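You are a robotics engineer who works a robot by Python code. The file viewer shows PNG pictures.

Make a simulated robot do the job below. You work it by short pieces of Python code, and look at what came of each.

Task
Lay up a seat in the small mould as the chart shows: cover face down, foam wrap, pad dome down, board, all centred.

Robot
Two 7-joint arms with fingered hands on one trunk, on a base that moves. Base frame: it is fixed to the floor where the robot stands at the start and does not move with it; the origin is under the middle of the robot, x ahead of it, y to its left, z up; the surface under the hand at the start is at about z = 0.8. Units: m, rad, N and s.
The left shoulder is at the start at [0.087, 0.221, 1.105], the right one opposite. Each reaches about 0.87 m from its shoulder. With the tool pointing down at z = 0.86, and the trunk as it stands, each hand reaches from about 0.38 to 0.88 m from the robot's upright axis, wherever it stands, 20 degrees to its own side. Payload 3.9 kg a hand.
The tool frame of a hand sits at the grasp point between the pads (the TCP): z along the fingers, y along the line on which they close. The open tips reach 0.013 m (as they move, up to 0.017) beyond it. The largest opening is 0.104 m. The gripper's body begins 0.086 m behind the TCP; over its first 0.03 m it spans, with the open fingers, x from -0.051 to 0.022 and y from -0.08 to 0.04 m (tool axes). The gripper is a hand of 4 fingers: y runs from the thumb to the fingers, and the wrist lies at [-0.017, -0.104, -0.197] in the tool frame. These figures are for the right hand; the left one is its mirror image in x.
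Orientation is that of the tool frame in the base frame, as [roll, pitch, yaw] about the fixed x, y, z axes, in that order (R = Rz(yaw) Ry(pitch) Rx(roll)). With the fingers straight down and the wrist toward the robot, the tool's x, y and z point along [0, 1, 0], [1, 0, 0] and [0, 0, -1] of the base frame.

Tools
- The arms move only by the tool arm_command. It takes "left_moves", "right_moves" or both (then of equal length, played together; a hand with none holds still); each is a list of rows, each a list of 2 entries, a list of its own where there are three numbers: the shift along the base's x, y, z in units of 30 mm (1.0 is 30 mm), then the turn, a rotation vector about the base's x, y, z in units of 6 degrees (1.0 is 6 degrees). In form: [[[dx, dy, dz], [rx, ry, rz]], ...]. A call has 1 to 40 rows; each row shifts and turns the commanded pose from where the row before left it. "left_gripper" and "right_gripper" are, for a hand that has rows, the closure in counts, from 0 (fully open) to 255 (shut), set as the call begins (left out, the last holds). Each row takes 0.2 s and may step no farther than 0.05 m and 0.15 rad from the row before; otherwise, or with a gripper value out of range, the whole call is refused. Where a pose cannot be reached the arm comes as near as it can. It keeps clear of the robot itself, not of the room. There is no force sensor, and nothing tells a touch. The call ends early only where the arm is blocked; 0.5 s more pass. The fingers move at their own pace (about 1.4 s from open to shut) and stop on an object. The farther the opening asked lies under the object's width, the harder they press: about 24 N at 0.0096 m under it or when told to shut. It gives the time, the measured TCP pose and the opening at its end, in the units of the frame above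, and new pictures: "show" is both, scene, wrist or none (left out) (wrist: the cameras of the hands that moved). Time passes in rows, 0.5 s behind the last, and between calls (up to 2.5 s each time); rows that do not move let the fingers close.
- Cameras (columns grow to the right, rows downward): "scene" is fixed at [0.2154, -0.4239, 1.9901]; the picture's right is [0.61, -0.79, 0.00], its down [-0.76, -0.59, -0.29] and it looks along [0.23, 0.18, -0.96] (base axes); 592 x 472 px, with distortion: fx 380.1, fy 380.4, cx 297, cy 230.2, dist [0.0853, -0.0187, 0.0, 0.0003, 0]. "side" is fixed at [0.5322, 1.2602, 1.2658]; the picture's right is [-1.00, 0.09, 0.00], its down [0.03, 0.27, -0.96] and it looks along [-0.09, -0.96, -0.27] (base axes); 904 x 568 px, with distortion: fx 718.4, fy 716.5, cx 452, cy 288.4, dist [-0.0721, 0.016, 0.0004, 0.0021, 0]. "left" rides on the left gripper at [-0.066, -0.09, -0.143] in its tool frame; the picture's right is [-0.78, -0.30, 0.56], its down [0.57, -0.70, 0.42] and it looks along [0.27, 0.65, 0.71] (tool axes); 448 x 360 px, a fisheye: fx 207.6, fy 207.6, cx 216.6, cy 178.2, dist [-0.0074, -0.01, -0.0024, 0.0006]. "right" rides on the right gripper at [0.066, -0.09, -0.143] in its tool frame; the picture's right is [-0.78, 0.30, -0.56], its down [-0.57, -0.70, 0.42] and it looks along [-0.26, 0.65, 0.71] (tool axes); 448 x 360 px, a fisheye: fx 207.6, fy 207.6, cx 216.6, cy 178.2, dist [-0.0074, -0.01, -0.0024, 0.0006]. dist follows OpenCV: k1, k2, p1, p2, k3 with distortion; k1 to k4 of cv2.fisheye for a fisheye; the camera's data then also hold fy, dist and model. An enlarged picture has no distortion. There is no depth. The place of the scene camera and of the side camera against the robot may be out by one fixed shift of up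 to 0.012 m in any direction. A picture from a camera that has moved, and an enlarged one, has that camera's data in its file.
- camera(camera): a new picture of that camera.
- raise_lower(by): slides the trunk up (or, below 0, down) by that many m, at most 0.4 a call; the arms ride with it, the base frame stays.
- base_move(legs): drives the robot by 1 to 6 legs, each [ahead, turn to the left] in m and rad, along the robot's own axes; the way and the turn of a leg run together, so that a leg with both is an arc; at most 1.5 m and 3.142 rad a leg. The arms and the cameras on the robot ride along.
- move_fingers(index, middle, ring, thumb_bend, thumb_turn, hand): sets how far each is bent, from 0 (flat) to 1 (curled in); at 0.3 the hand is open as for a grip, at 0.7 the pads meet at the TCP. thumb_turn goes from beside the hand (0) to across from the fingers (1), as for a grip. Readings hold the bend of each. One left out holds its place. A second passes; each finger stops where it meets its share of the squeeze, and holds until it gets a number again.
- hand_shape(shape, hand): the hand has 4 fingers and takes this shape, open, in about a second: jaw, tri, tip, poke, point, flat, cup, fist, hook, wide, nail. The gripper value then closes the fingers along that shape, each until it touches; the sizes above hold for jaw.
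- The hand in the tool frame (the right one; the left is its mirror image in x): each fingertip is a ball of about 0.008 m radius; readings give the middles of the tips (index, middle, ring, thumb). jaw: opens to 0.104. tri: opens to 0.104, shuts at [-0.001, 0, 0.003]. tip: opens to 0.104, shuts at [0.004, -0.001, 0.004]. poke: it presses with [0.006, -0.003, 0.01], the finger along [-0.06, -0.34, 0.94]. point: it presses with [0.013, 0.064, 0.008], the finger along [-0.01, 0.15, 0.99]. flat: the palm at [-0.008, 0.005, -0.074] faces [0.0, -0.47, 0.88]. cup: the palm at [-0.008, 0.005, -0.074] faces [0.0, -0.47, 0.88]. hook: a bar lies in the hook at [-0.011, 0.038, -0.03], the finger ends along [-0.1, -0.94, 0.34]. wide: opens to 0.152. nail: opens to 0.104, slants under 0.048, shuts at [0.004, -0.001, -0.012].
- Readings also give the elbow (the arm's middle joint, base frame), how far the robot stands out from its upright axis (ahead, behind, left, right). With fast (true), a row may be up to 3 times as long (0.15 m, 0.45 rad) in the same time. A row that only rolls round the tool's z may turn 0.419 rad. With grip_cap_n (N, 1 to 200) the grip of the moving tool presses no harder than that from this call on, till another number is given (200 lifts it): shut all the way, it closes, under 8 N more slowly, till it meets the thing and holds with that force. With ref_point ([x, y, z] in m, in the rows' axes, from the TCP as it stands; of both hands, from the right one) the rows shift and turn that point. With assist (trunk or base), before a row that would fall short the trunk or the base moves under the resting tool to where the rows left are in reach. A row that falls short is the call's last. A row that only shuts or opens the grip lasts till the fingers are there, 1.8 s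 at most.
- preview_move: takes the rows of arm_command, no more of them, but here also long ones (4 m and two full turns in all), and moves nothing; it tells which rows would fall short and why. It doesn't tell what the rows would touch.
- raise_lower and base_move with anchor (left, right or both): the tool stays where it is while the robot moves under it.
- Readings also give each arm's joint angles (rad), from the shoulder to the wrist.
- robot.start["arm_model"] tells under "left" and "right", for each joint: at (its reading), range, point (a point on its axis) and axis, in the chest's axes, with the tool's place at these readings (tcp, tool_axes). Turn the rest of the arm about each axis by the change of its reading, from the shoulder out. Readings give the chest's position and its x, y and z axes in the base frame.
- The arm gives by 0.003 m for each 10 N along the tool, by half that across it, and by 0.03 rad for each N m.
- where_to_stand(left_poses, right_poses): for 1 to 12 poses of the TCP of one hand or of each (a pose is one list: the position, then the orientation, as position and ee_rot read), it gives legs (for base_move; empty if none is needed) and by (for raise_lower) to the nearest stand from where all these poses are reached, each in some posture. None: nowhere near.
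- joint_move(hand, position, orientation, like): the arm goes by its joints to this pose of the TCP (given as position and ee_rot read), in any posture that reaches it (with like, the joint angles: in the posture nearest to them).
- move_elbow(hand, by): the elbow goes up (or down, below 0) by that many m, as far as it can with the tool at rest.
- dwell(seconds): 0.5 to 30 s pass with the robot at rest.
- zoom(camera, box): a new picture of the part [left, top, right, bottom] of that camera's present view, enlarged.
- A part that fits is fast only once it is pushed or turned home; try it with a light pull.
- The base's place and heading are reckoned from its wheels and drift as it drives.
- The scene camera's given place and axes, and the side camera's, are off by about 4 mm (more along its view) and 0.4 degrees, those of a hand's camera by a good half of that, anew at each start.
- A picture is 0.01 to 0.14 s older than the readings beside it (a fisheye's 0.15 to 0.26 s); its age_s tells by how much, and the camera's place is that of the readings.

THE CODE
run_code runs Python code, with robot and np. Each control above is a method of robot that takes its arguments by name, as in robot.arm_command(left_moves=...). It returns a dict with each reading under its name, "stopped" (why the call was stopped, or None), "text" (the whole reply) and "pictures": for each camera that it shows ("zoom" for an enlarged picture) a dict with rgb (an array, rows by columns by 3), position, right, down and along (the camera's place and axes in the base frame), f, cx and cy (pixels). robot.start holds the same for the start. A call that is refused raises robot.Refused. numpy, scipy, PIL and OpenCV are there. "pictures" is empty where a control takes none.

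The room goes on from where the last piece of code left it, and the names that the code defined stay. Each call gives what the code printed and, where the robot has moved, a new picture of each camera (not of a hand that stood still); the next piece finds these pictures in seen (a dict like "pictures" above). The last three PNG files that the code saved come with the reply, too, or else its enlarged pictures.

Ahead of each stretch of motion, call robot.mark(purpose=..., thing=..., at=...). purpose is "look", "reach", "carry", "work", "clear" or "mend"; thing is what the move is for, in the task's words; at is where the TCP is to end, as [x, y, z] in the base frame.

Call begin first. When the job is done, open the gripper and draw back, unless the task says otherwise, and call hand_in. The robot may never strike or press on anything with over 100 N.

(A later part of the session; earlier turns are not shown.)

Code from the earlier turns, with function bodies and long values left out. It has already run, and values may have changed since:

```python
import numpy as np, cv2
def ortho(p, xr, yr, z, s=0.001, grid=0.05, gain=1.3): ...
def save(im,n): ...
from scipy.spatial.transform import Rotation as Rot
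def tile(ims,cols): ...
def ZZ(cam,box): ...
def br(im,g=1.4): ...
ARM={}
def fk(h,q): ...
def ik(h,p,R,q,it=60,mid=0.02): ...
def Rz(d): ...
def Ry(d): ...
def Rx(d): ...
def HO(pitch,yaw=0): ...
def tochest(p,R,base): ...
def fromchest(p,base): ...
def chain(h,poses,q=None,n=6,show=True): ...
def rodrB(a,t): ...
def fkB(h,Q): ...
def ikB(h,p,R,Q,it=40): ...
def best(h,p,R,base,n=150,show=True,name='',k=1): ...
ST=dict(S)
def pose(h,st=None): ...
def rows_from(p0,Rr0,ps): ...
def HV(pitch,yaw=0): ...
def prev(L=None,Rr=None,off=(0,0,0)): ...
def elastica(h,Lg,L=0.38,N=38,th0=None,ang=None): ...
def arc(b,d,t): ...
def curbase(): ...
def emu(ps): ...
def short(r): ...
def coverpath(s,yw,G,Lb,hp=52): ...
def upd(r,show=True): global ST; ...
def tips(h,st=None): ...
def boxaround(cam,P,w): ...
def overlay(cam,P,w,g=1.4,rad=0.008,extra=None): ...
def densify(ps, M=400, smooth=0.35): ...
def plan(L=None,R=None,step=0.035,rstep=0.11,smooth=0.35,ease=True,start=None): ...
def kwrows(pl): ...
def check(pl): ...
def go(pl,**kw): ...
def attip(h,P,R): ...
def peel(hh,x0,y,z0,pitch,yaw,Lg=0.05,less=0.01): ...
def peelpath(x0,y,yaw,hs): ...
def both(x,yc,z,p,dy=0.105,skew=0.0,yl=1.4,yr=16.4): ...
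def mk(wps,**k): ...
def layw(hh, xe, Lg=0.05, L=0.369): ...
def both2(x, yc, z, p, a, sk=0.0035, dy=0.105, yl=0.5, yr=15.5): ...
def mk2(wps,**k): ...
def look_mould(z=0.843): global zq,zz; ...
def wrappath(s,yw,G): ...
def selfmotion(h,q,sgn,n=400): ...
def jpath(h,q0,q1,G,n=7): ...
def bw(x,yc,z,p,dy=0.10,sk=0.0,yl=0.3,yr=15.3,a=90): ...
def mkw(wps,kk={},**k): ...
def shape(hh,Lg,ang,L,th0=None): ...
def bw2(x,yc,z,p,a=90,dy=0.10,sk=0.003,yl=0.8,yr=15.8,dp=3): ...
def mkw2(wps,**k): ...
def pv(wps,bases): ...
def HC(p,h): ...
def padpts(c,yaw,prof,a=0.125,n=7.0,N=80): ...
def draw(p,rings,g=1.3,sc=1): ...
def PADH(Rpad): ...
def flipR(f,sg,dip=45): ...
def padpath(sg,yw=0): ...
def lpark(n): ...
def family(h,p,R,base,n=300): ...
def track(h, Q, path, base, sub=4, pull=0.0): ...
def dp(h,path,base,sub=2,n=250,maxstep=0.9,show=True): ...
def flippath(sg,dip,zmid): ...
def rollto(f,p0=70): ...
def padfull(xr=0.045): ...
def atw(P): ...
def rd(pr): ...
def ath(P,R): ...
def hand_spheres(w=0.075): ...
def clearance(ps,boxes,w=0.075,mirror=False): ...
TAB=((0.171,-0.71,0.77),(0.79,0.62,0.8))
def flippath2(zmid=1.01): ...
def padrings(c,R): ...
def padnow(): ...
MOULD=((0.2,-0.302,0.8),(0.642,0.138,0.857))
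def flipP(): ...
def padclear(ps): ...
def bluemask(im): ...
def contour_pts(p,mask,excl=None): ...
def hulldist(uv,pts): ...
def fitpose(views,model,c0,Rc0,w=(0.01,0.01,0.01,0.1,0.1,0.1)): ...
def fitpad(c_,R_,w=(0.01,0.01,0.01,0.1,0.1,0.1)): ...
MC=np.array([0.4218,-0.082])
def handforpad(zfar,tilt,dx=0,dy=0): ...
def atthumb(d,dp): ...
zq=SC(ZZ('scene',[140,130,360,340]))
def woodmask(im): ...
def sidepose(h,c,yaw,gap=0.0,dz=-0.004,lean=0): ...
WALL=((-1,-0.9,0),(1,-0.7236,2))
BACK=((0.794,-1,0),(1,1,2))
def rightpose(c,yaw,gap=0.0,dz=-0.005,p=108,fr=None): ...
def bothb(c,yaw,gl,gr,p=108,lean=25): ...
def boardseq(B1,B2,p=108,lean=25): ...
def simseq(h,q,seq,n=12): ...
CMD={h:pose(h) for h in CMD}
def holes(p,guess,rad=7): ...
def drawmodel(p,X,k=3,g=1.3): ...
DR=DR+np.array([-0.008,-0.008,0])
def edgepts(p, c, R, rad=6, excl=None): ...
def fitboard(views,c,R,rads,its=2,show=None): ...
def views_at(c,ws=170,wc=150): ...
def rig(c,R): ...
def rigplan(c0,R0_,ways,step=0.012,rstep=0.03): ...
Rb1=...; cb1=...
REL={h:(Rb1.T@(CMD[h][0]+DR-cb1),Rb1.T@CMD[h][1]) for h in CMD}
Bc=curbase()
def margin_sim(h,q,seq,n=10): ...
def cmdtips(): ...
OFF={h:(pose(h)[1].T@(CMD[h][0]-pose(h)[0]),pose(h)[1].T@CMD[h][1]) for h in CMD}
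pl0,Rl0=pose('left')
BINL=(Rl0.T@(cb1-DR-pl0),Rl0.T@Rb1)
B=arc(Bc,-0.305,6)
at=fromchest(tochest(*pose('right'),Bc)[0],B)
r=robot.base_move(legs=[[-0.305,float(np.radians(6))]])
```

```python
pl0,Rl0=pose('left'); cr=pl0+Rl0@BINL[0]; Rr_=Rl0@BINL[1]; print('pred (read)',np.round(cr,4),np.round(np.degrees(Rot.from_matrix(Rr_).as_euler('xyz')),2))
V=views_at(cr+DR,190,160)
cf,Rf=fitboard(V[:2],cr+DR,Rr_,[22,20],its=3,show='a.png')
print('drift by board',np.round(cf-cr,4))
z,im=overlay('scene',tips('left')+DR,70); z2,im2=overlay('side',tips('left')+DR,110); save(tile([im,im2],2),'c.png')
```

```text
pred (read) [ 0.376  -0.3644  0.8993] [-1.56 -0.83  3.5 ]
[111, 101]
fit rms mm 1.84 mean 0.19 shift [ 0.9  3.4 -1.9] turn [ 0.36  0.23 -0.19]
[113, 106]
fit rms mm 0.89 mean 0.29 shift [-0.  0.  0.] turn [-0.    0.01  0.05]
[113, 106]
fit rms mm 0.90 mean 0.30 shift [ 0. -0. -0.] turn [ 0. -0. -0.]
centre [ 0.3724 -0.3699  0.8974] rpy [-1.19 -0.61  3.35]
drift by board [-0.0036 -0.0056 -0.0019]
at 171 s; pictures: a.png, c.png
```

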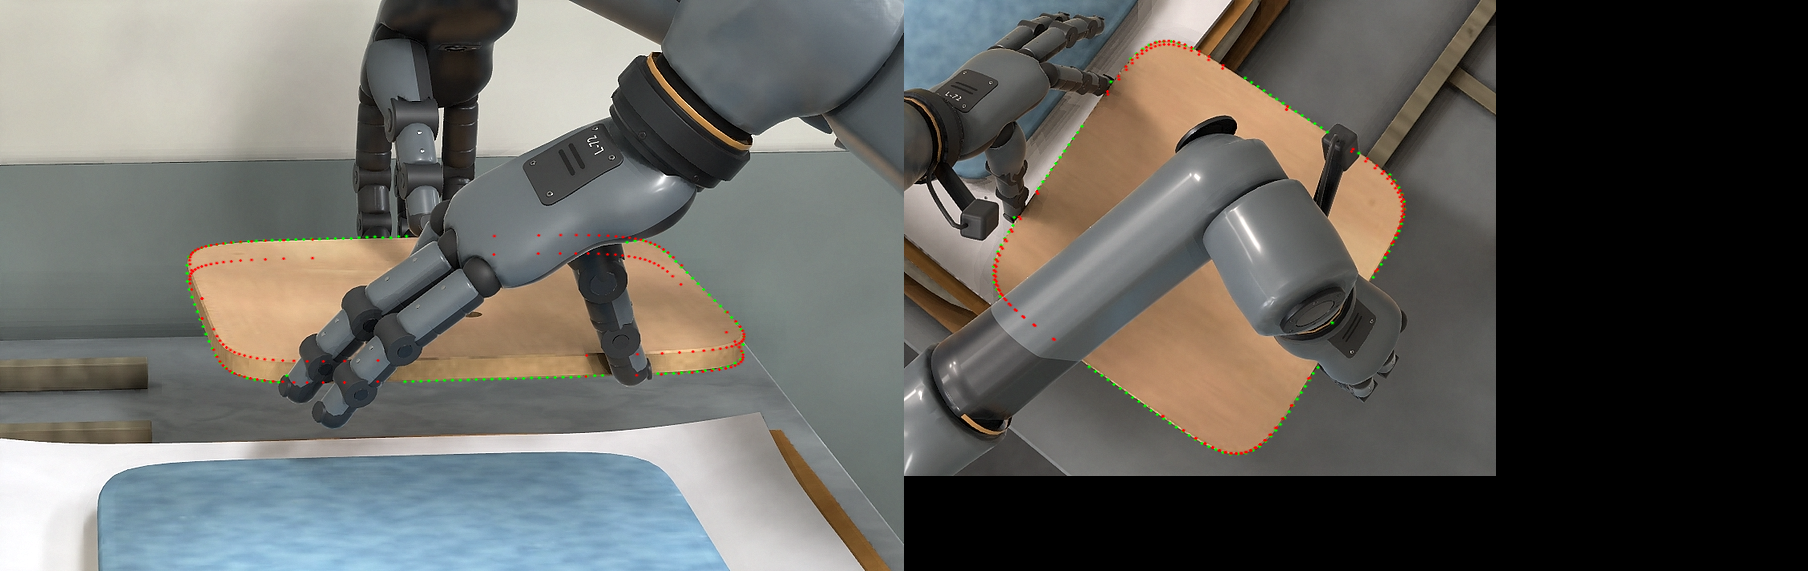

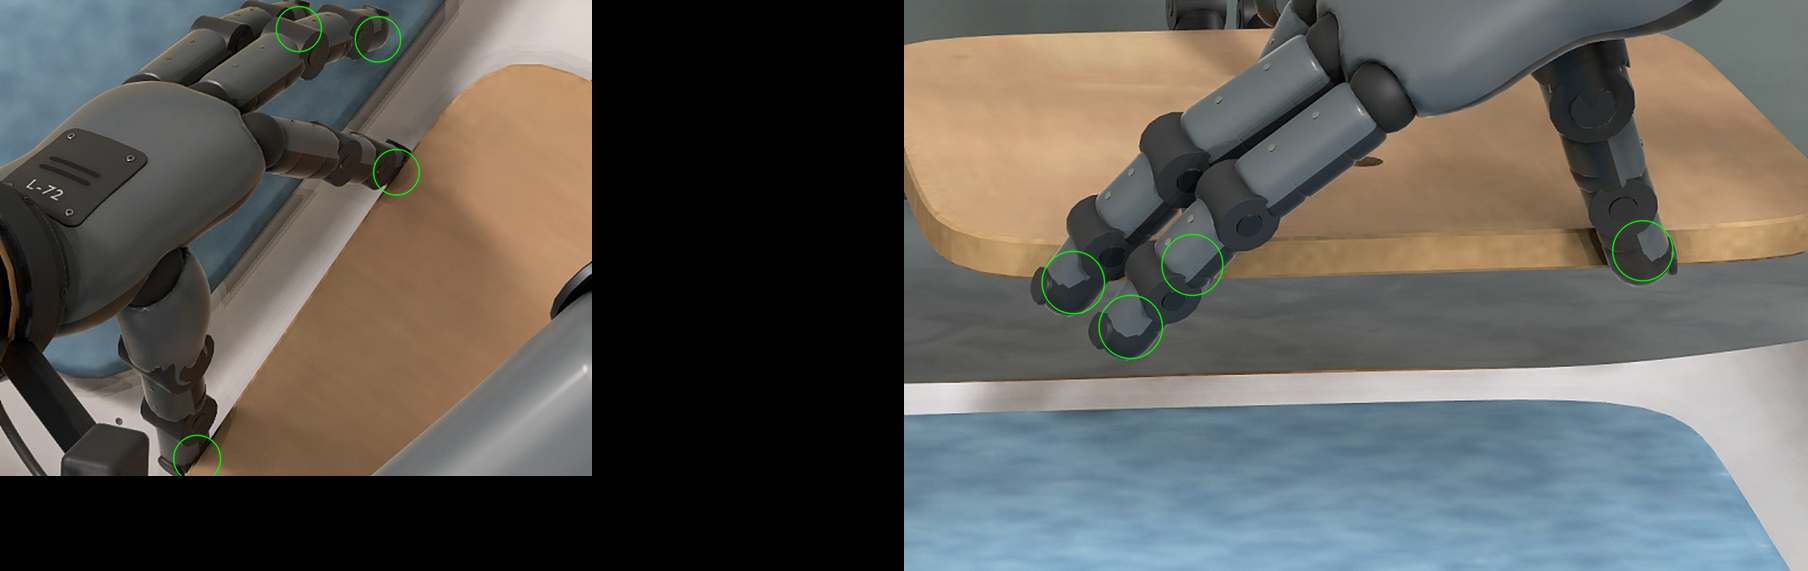

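```python
DR=np.array([-0.0036,-0.0056,0.0])
REL={h:(Rf.T@(CMD[h][0]+DR-cf),Rf.T@CMD[h][1]) for h in CMD}
c2=np.array([0.422,-0.082,0.886]); R2=Rz(0.1)
pl=rigplan(cf,Rf,[([0.417,-0.125,0.899],Rz(0.4)),(c2,R2)],step=0.022)
if check(pl):
    robot.mark(purpose='carry',thing='board',at=[float(v) for v in rig(c2,R2)['right'][0]])
    r=go(pl)
    V=views_at(c2,220,160); cb2,Rb2=fitboard(V,c2,R2,[14,12,6,6],show='a.png')
    for h in CMD: print(h,np.round((tips(h)+DR-cb2)@Rb2*1000,1))
```

```text
19 rows: every row is in reach
t 175.5 stopped None base [-0.2422, 0.0019, -0.139] chest [-0.2409, 0.0035, 1.0991]
  left [0.4205, 0.0589, 0.8818] [-3.093, 0.375, 1.738] w 0.1055 bend [0.29, 0.05, 0.05, 0.32, 1.0] q [ 0.77  0.98 -0.78  1.92  0.75 -1.19  1.43] elb [0.0786, 0.3865, 1.0049]
  right [0.4368, -0.1718, 0.8936] [-2.79, -0.029, -0.003] w 0.0833 bend [0.47, 0.47, 0.46, 0.36, 0.98] q [ 1.18 -0.02 -0.19  0.85  0.04 -1.98  1.84] elb [0.0867, -0.1949, 1.0106]
  left err mm [ 0.9  7.2 -4. ] deg [0.6 0.1 1.1]
  right err mm [-0.8 -6.8 -2.2] deg [-0.6  0.3 -0.5]
[108, 106, 117, 92]
fit rms mm 1.07 mean 0.14 shift [1.3 1.6 0.8] turn [0.01 0.1  0.82]
[107, 117, 106, 88]
fit rms mm 0.80 mean 0.13 shift [ 0.  -0.1 -0.2] turn [ 0.07 -0.08 -0.04]
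centre [ 0.4233 -0.0805  0.8866] rpy [0.09 0.02 0.88]
left [[ 56.6 129.8  -6.3]
 [ 92.1 161.5  -1.5]
 [ 80.9 188.1  -6.2]
 [-64.3 130.2  -5.5]]
right [[  17.9 -130.6   -9. ]
 [  -2.1 -131.5  -10.1]
 [ -25.2 -132.8   -7.5]
 [   8.3  -39.9   27.5]]
at 176 s; pictures: scene, right, left, side, a.png
```

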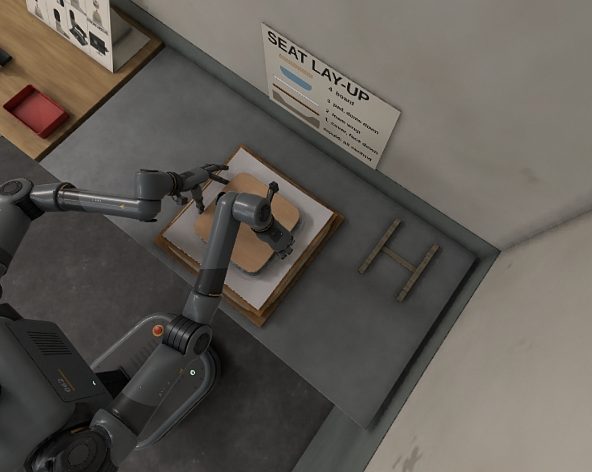

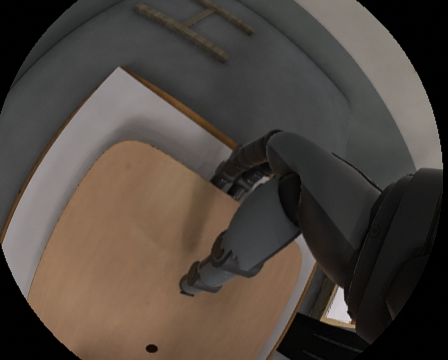

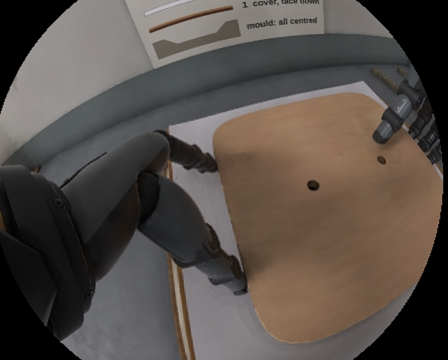

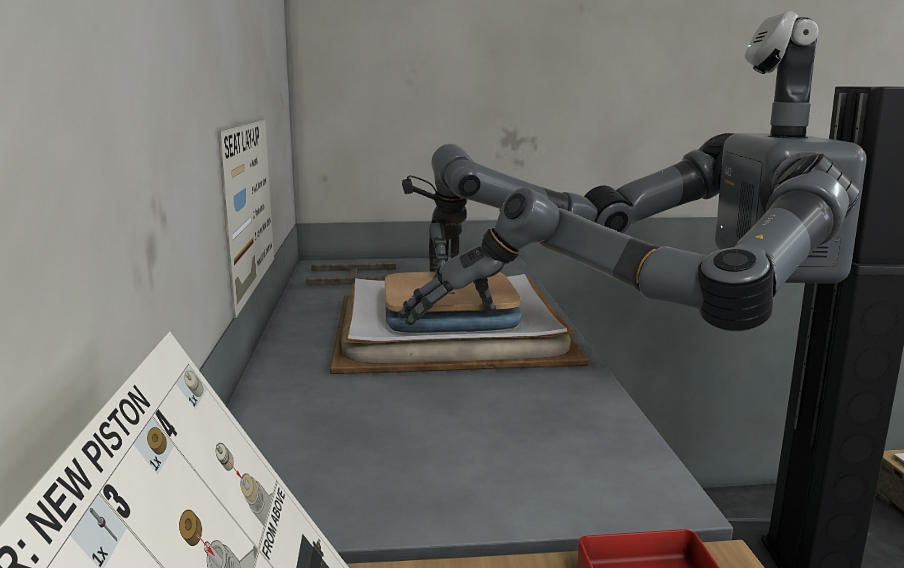

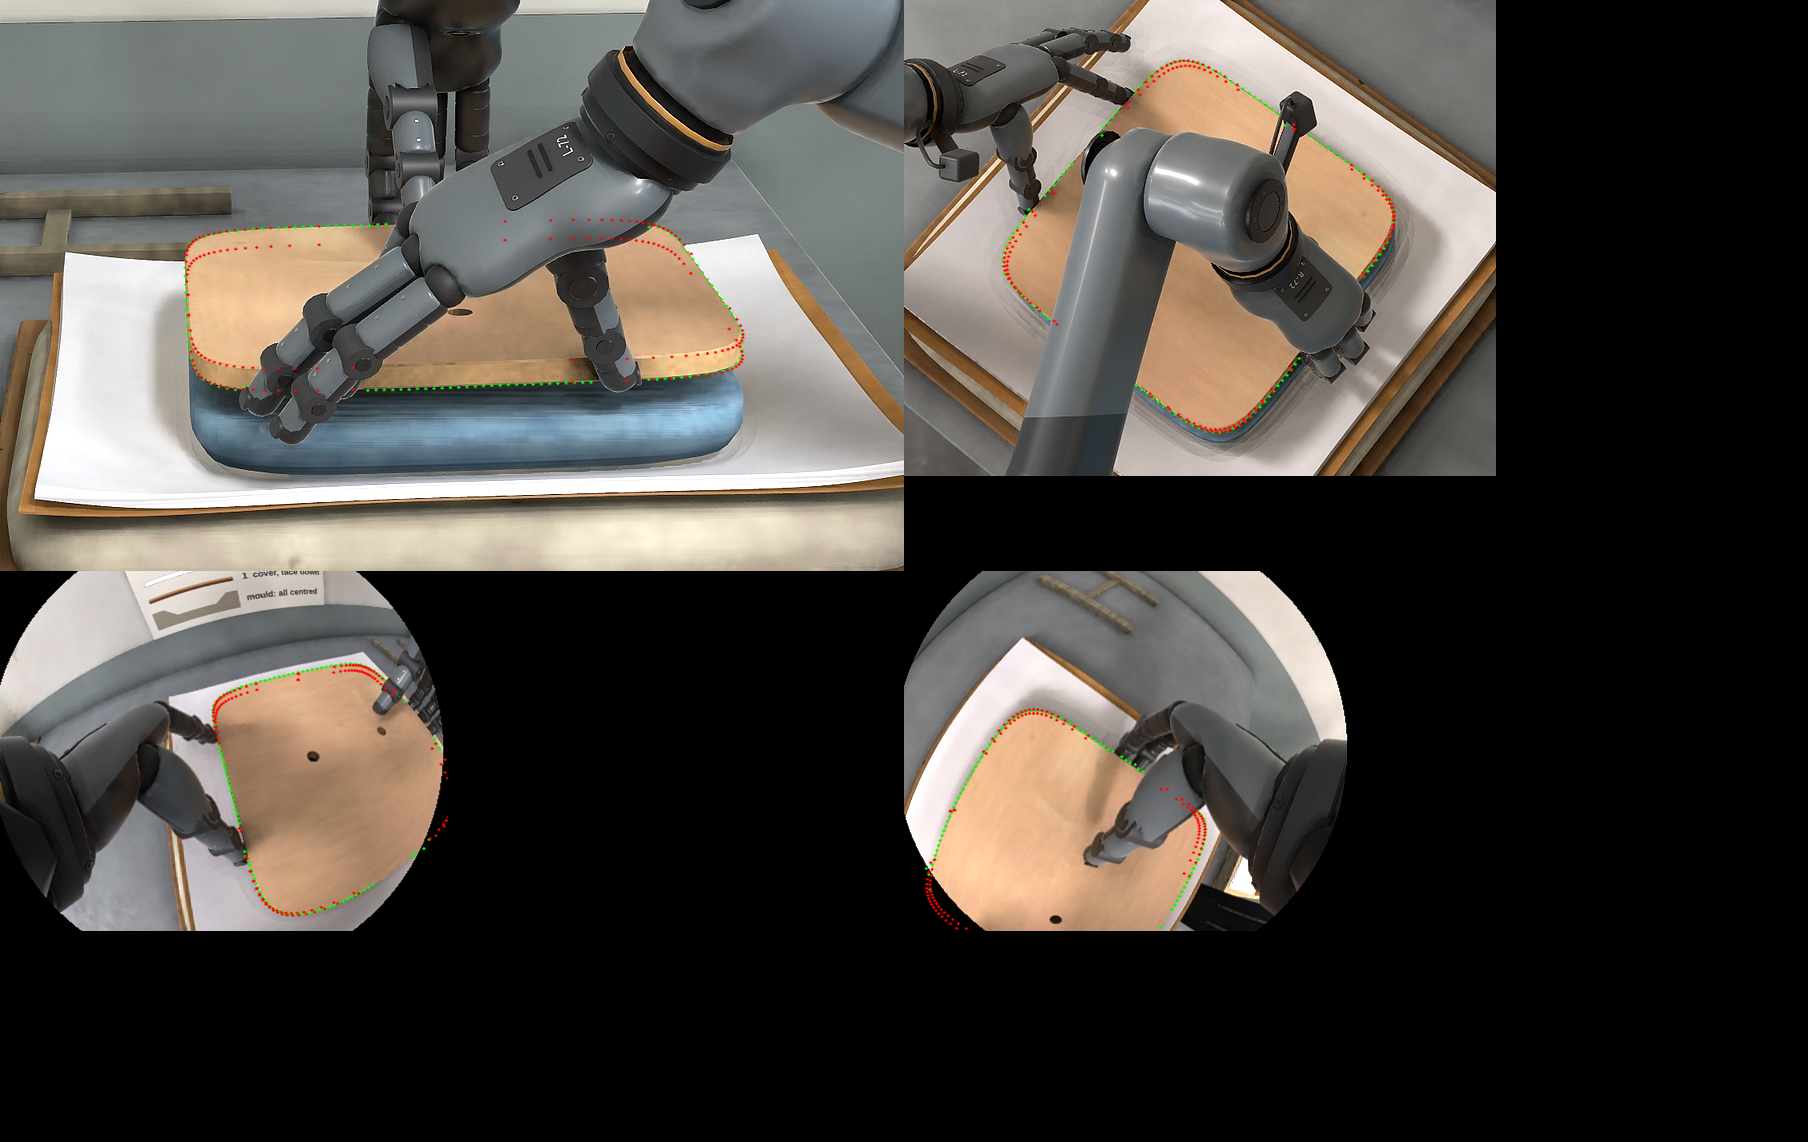

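```python
REL={h:(Rb2.T@(CMD[h][0]+DR-cb2),Rb2.T@CMD[h][1]) for h in CMD}
c3=np.array([0.4220,-0.0818,0.8678]); R3=Rz(0.1)
pl=rigplan(cb2,Rb2,[([0.422,-0.0818,0.878],R3),(c3,R3)],step=0.006)
if check(pl):
    robot.mark(purpose='carry',thing='board',at=[float(v) for v in rig(c3,R3)['right'][0]])
    r=go(pl)
    V=views_at(c3,220,160); cb3,Rb3=fitboard(V,c3,R3,[10,8,5,5],show='a.png')
    for h in CMD: print(h,np.round((tips(h)+DR-cb3)@Rb3*1000,1))
    save(br(V[0]['rgb'],1.2),'b.png')
```

```text
5 rows: every row is in reach
t 176.9 stopped None base [-0.2422, 0.0019, -0.139] chest [-0.2426, 0.0027, 1.1003]
  left [0.4224, 0.0573, 0.8656] [-3.096, 0.377, 1.723] w 0.1058 bend [0.29, 0.05, 0.05, 0.32, 1.0] q [ 0.74  0.96 -0.8   1.89  0.72 -1.14  1.42] elb [0.0806, 0.3858, 0.9976]
  right [0.4349, -0.173, 0.8772] [-2.796, -0.035, -0.019] w 0.0828 bend [0.48, 0.47, 0.46, 0.36, 0.98] q [ 1.14 -0.01 -0.23  0.87  0.07 -1.96  1.87] elb [0.0813, -0.1992, 0.9972]
  left err mm [ 2.3  6.8 -1.1] deg [ 0.6 -0.1  1.1]
  right err mm [-0.2 -6.5  0. ] deg [-0.9 -0.  -0.7]
[105, 114, 110, 90]
fit rms mm 0.97 mean -0.16 shift [0.7 0.2 2.5] turn [ 0.08 -0.07 -0.02]
[104, 119, 91, 89]
fit rms mm 0.71 mean -0.00 shift [-0.1  0.1 -0. ] turn [ 0.02 -0.06 -0.07]
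centre [ 0.4227 -0.0816  0.8703] rpy [ 0.1  -0.13  0.01]
left [[ 57.  129.3  -6.1]
 [ 92.5 161.   -1.4]
 [ 81.2 187.6  -6.1]
 [-63.8 130.   -4.9]]
right [[  18.1 -130.7   -8.9]
 [  -1.9 -131.5  -10. ]
 [ -25.  -132.8   -7.5]
 [   8.5  -39.7   27.1]]
at 177 s; pictures: scene, right, left, side, a.png, b.png
```

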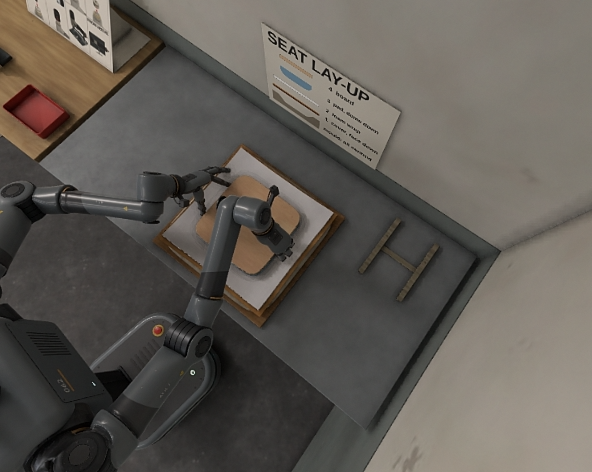

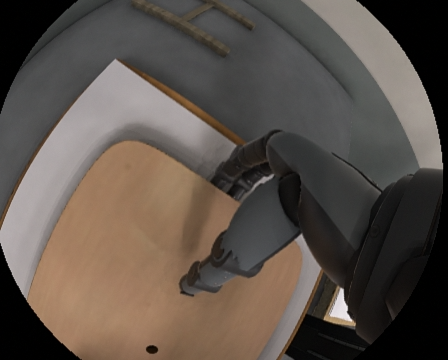

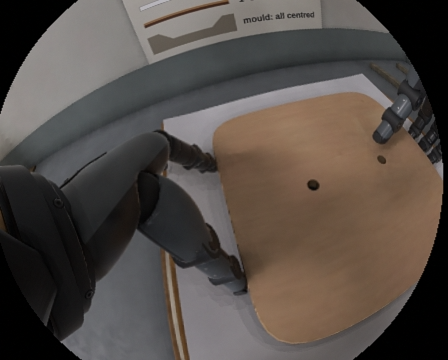

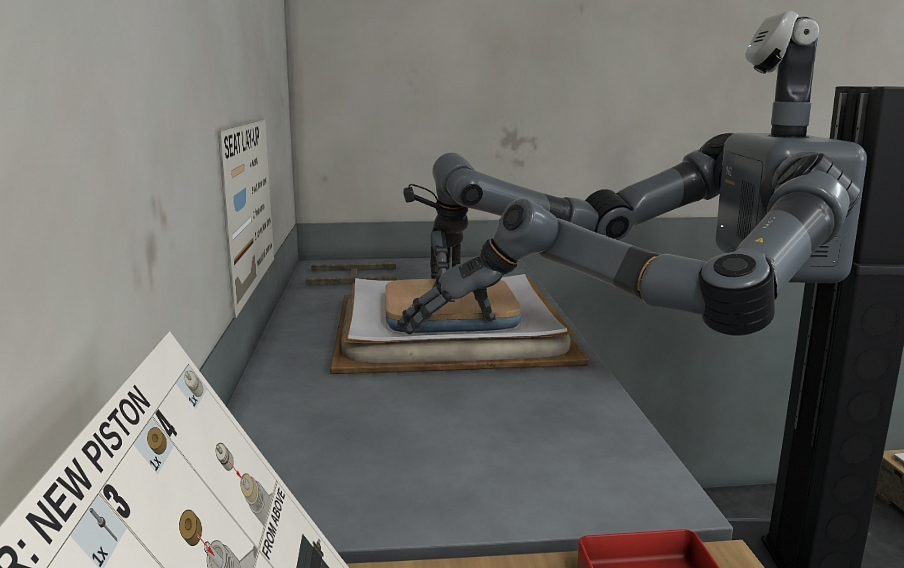

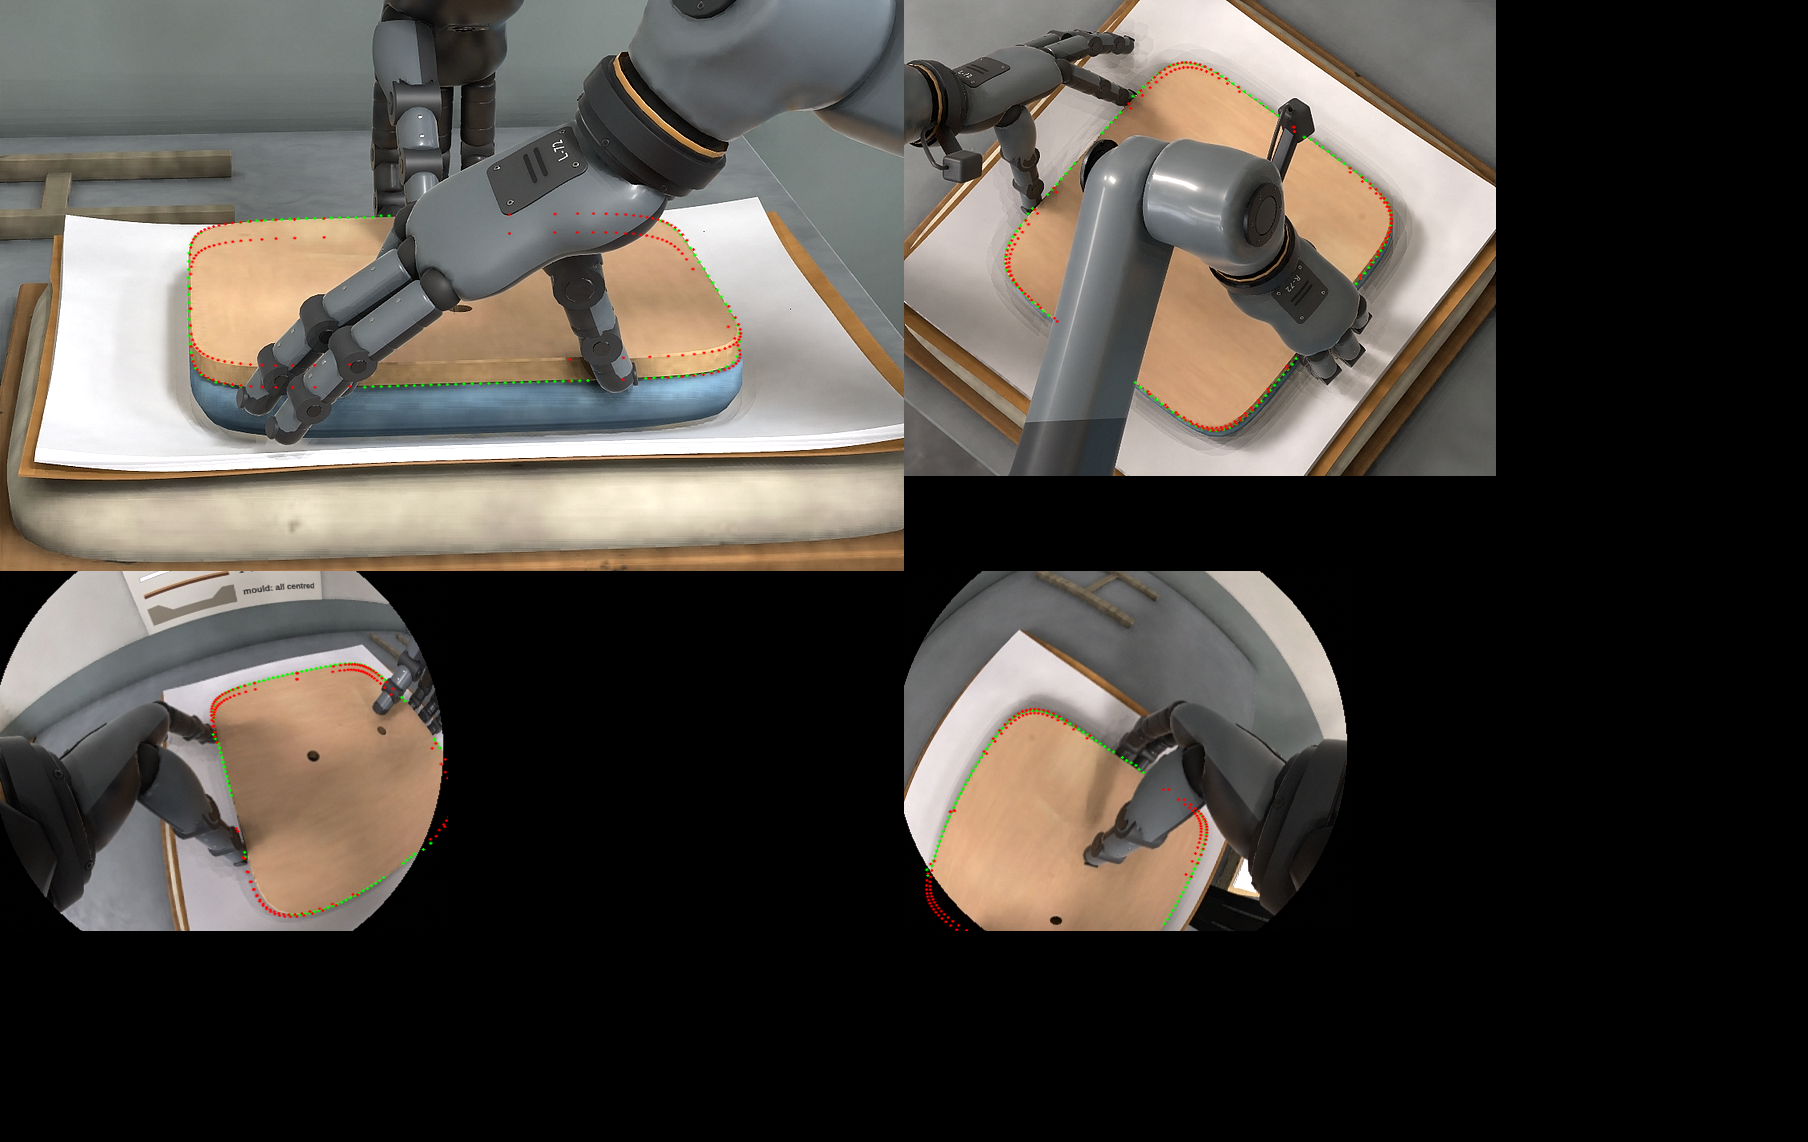

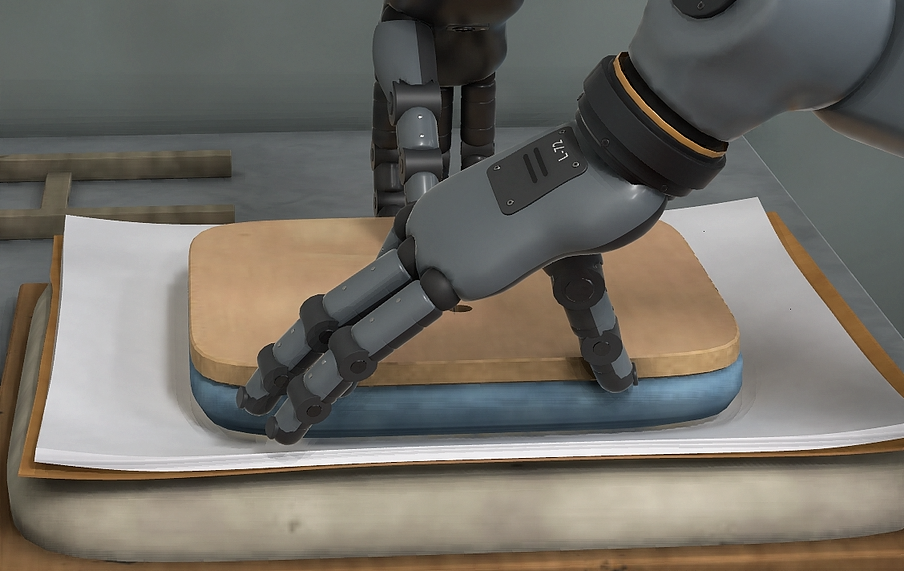

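```python
pL,RL=CMD['left']; pR,RR=CMD['right']
part={'left':[],'right':[]}
for dy,dz in[(0.003,0),(0.007,0),(0.012,0),(0.018,0.002),(0.025,0.010)]:
    part['left'].append((pL+[0,dy,dz],RL)); part['right'].append((pR+[0,-dy,dz],RR))
st={h:part[h][-1] for h in part}
rest=plan(L=[(pL+DR+[-0.003,0.05,0.06],RL),(np.array([0.39,0.20,0.98]),RL)],R=[(pR+DR+[-0.003,-0.045,0.055],RR),(np.array([0.39,-0.33,0.97]),Rz(15)@Rx(-5)@RR)],step=0.035,start=st)
pl={h:part[h]+rest[h] for h in part}
ok=check(pl); print(clearance(pl['right'],[TAB,MOULD,WALL,BACK],w=0.08))
```

```text
12 rows: every row is in reach
[-0.009 -0.009 -0.009 -0.009 -0.002  0.01   0.034  0.049  0.061  0.077
  0.097  0.109]
at 177 s; pictures: scene, side
```

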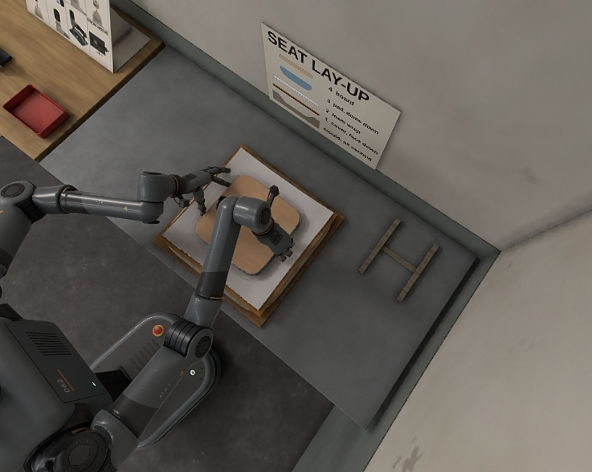

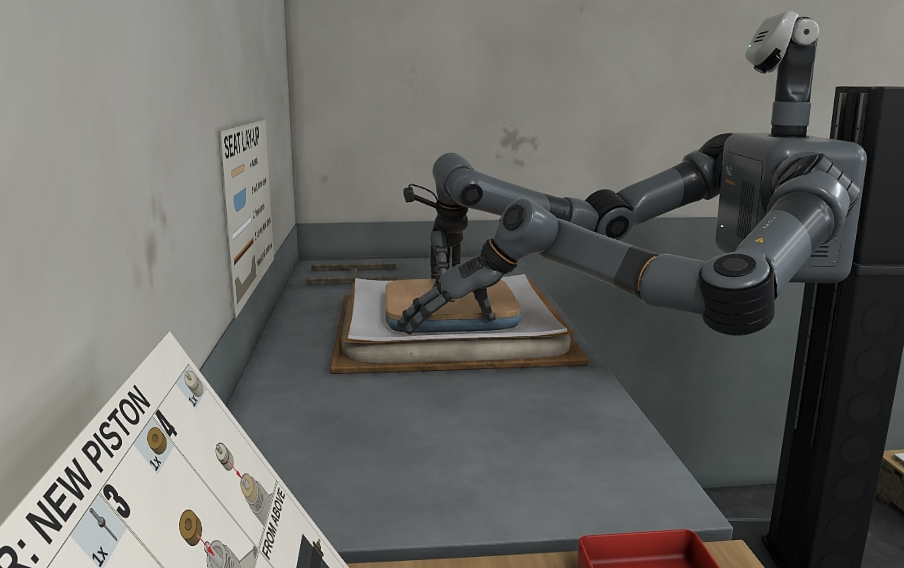

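```python
rest=plan(L=[(pL+DR+[-0.003,0.05,0.06],RL),(np.array([0.38,0.24,0.98]),RL)],R=[(pR+DR+[-0.003,-0.045,0.055],RR),(np.array([0.38,-0.43,0.97]),Rz(10)@Rx(-5)@RR)],step=0.04,start=st)
pl={h:part[h]+rest[h] for h in part}
if check(pl):
    k=7; print([np.round(pl[h][k-1][0]-CMD[h][0],3) for h in pl])
    robot.mark(purpose='clear',thing='board',at=[0.38,-0.43,0.97])
    r=go({h:pl[h][:k] for h in pl})
    if not r['stopped']: r=go({h:pl[h][k:] for h in pl},left_gripper=0,right_gripper=40)
    V=views_at(c3,260,200); cb4,Rb4=fitboard(V[:2],cb3,Rb3,[8,6],show='c.png')
    look_mould(0.86)
```

```text
13 rows: every row is in reach
[array([-0.005,  0.055,  0.057]), array([-0.005, -0.055,  0.052])]
t 178.8 stopped None base [-0.2422, 0.0019, -0.139] chest [-0.2416, 0.003, 1.0974]
  left [0.4155, 0.1056, 0.9206] [-3.094, 0.389, 1.703] w 0.1048 bend [0.3, 0.05, 0.05, 0.32, 0.98] q [ 0.74  1.15 -0.68  1.98  0.93 -1.15  1.32] elb [0.0561, 0.42, 1.0331]
  right [0.4309, -0.222, 0.9261] [-2.779, -0.034, -0.003] w 0.0828 bend [0.47, 0.53, 0.46, 0.36, 0.98] q [ 1.19 -0.06  0.09  0.89 -0.24 -2.01  1.63] elb [0.0847, -0.1919, 1.0118]
  left err mm [-0.  -0.1 -2.9] deg [-0.1 -0.1 -0.1]
  right err mm [ 1.2 -0.8 -2.6] deg [ 0.4  0.1 -0.3]
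t 180.5 stopped None base [-0.2422, 0.0019, -0.139] chest [-0.2415, 0.0027, 1.099]
  left [0.3838, 0.2452, 0.9768] [-3.094, 0.389, 1.701] w 0.097 bend [0.3, 0.3, 0.3, 0.35, 0.98] q [ 0.42  1.61 -0.31  2.05  1.39 -0.97  1.06] elb [-0.0334, 0.484, 1.122]
  right [0.3829, -0.426, 0.969] [-2.867, -0.036, 0.168] w 0.1301 bend [0.24, 0.24, 0.22, 0.0, 0.97] q [ 1.09  0.19  0.29  1.09 -0.38 -1.98  1.04] elb [0.0827, -0.2745, 0.9987]
  left err mm [ 0.2 -0.4 -3.2] deg [-0.1 -0.1 -0.2]
  right err mm [-0.7 -1.6 -1. ] deg [ 0.  -0.  -0.1]
[142, 159]
fit rms mm 0.36 mean 0.06 shift [0.1 2.2 0.6] turn [-0.16  0.16  0.29]
[144, 160]
fit rms mm 0.46 mean 0.18 shift [-0.1 -0.3 -0.1] turn [ 0.01 -0.02 -0.03]
centre [ 0.4227 -0.0796  0.8708] rpy [-0.06  0.01  0.27]
at 184 s; pictures: scene, right, left, side, c.png, a.png, b.png
```

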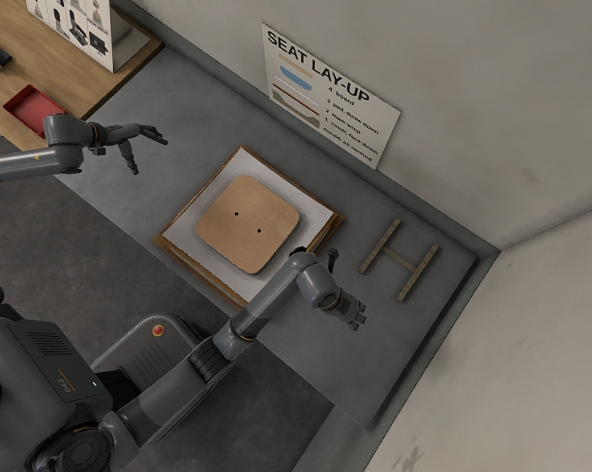

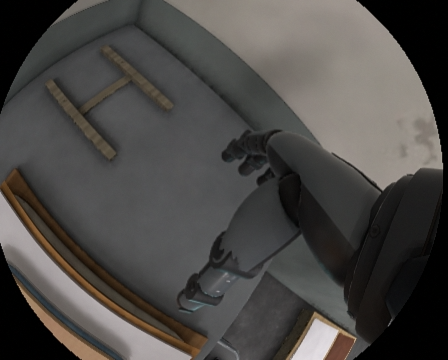

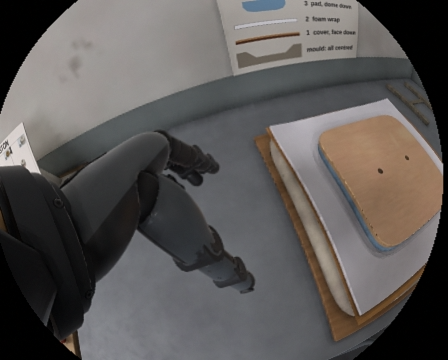

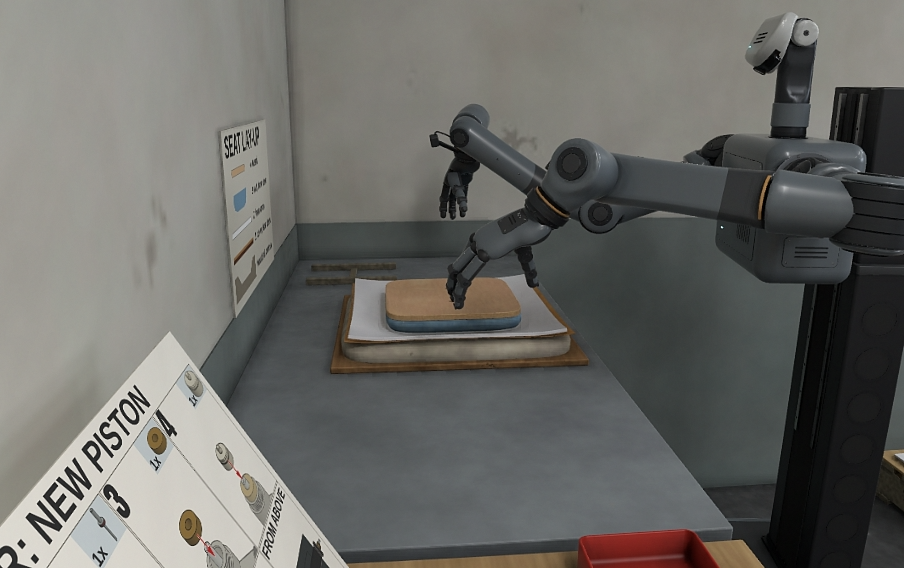

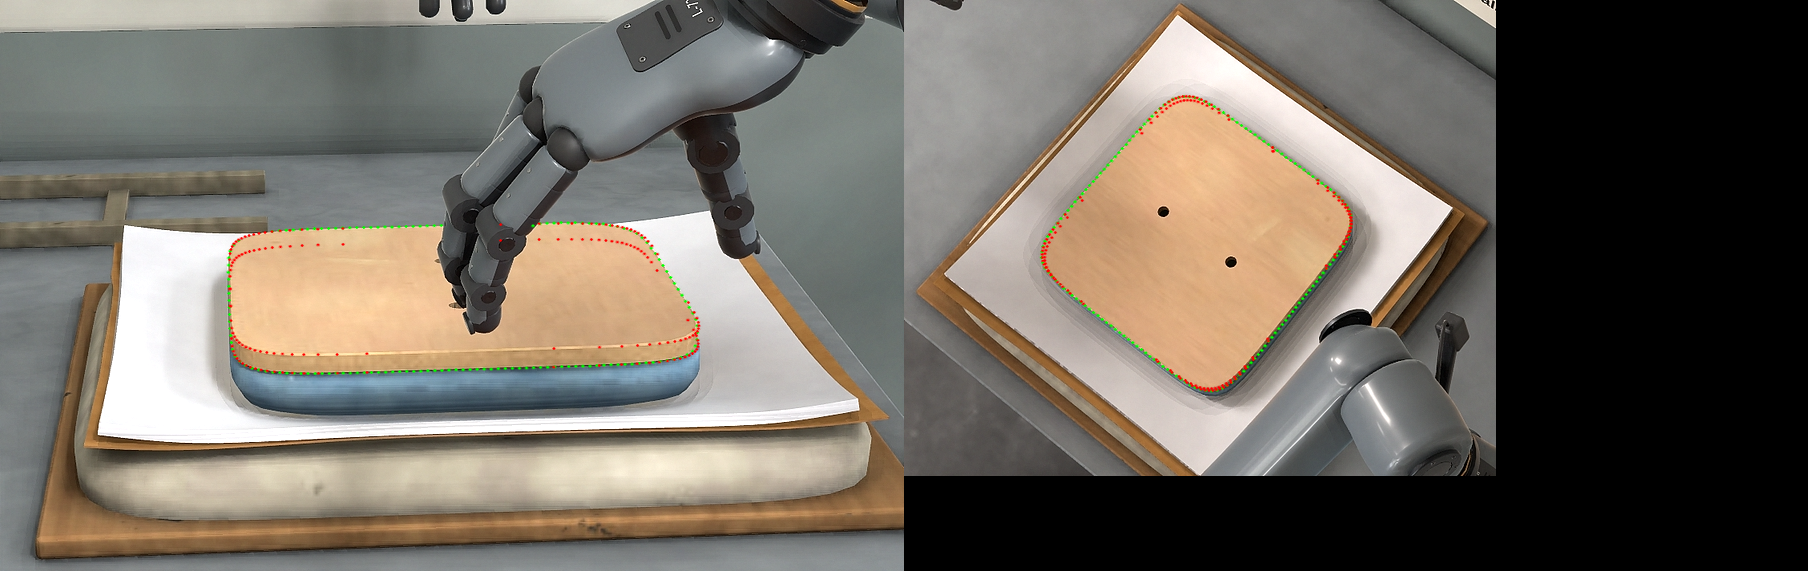

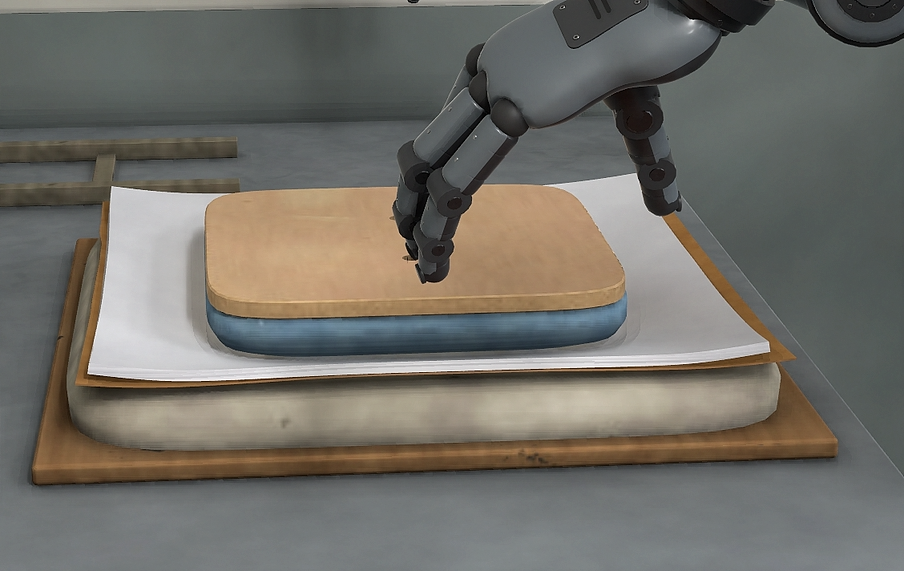

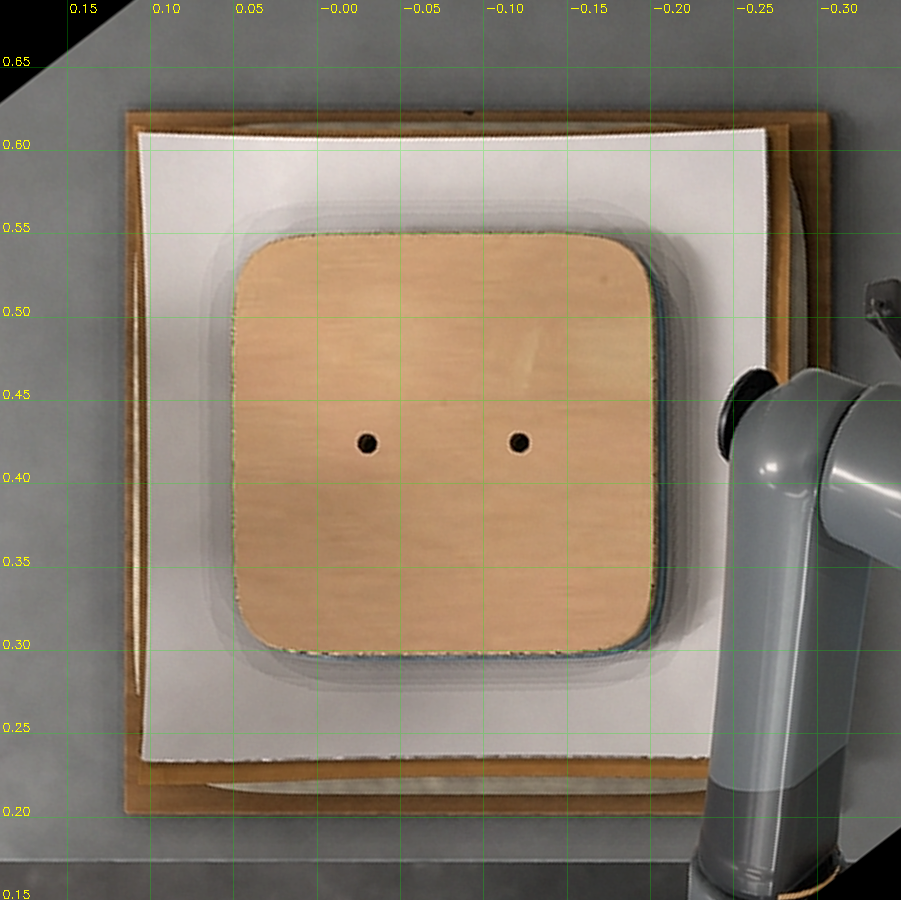

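```python
a=ortho(zq,(0.17,0.67),(-0.33,0.17),0.871,0.0008); b=ortho(zq,(0.17,0.67),(-0.33,0.17),0.812,0.0008)
for im in(a,b):
    u=int((0.17-MC[1])/0.0008); v=int((0.67-MC[0])/0.0008); cv2.drawMarker(im,(u,v),(255,0,0),0,20,1)
for hw,im in((0.125,a),(0.219,b)):
    cv2.rectangle(im,(int((0.17-MC[1]-hw)/0.0008),int((0.67-MC[0]-hw)/0.0008)),(int((0.17-MC[1]+hw)/0.0008),int((0.67-MC[0]+hw)/0.0008)),(255,0,0),1)
save(tile([a,b],2),'a.png')
z=ZZ('scene',[250,10,410,180]); save(br(z['rgb'],1.2),'b.png')
print('board off centre mm',np.round((cb4[:2]-np.array(MC[:2]))*1000,1))
```

```text
board off centre mm [0.9 2.4]
at 186 s; pictures: a.png, b.png
```

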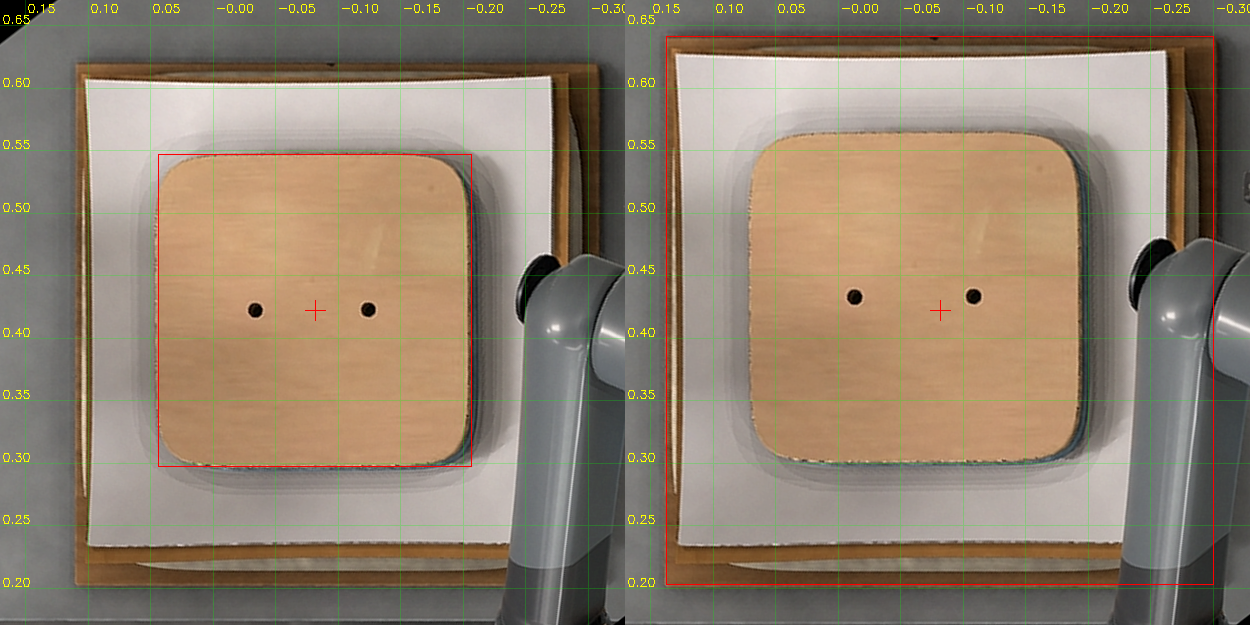

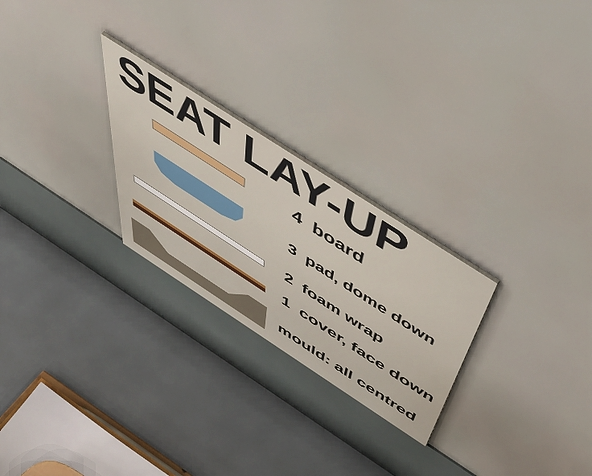

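Request:
hand_in()

```text
Handed in.
```

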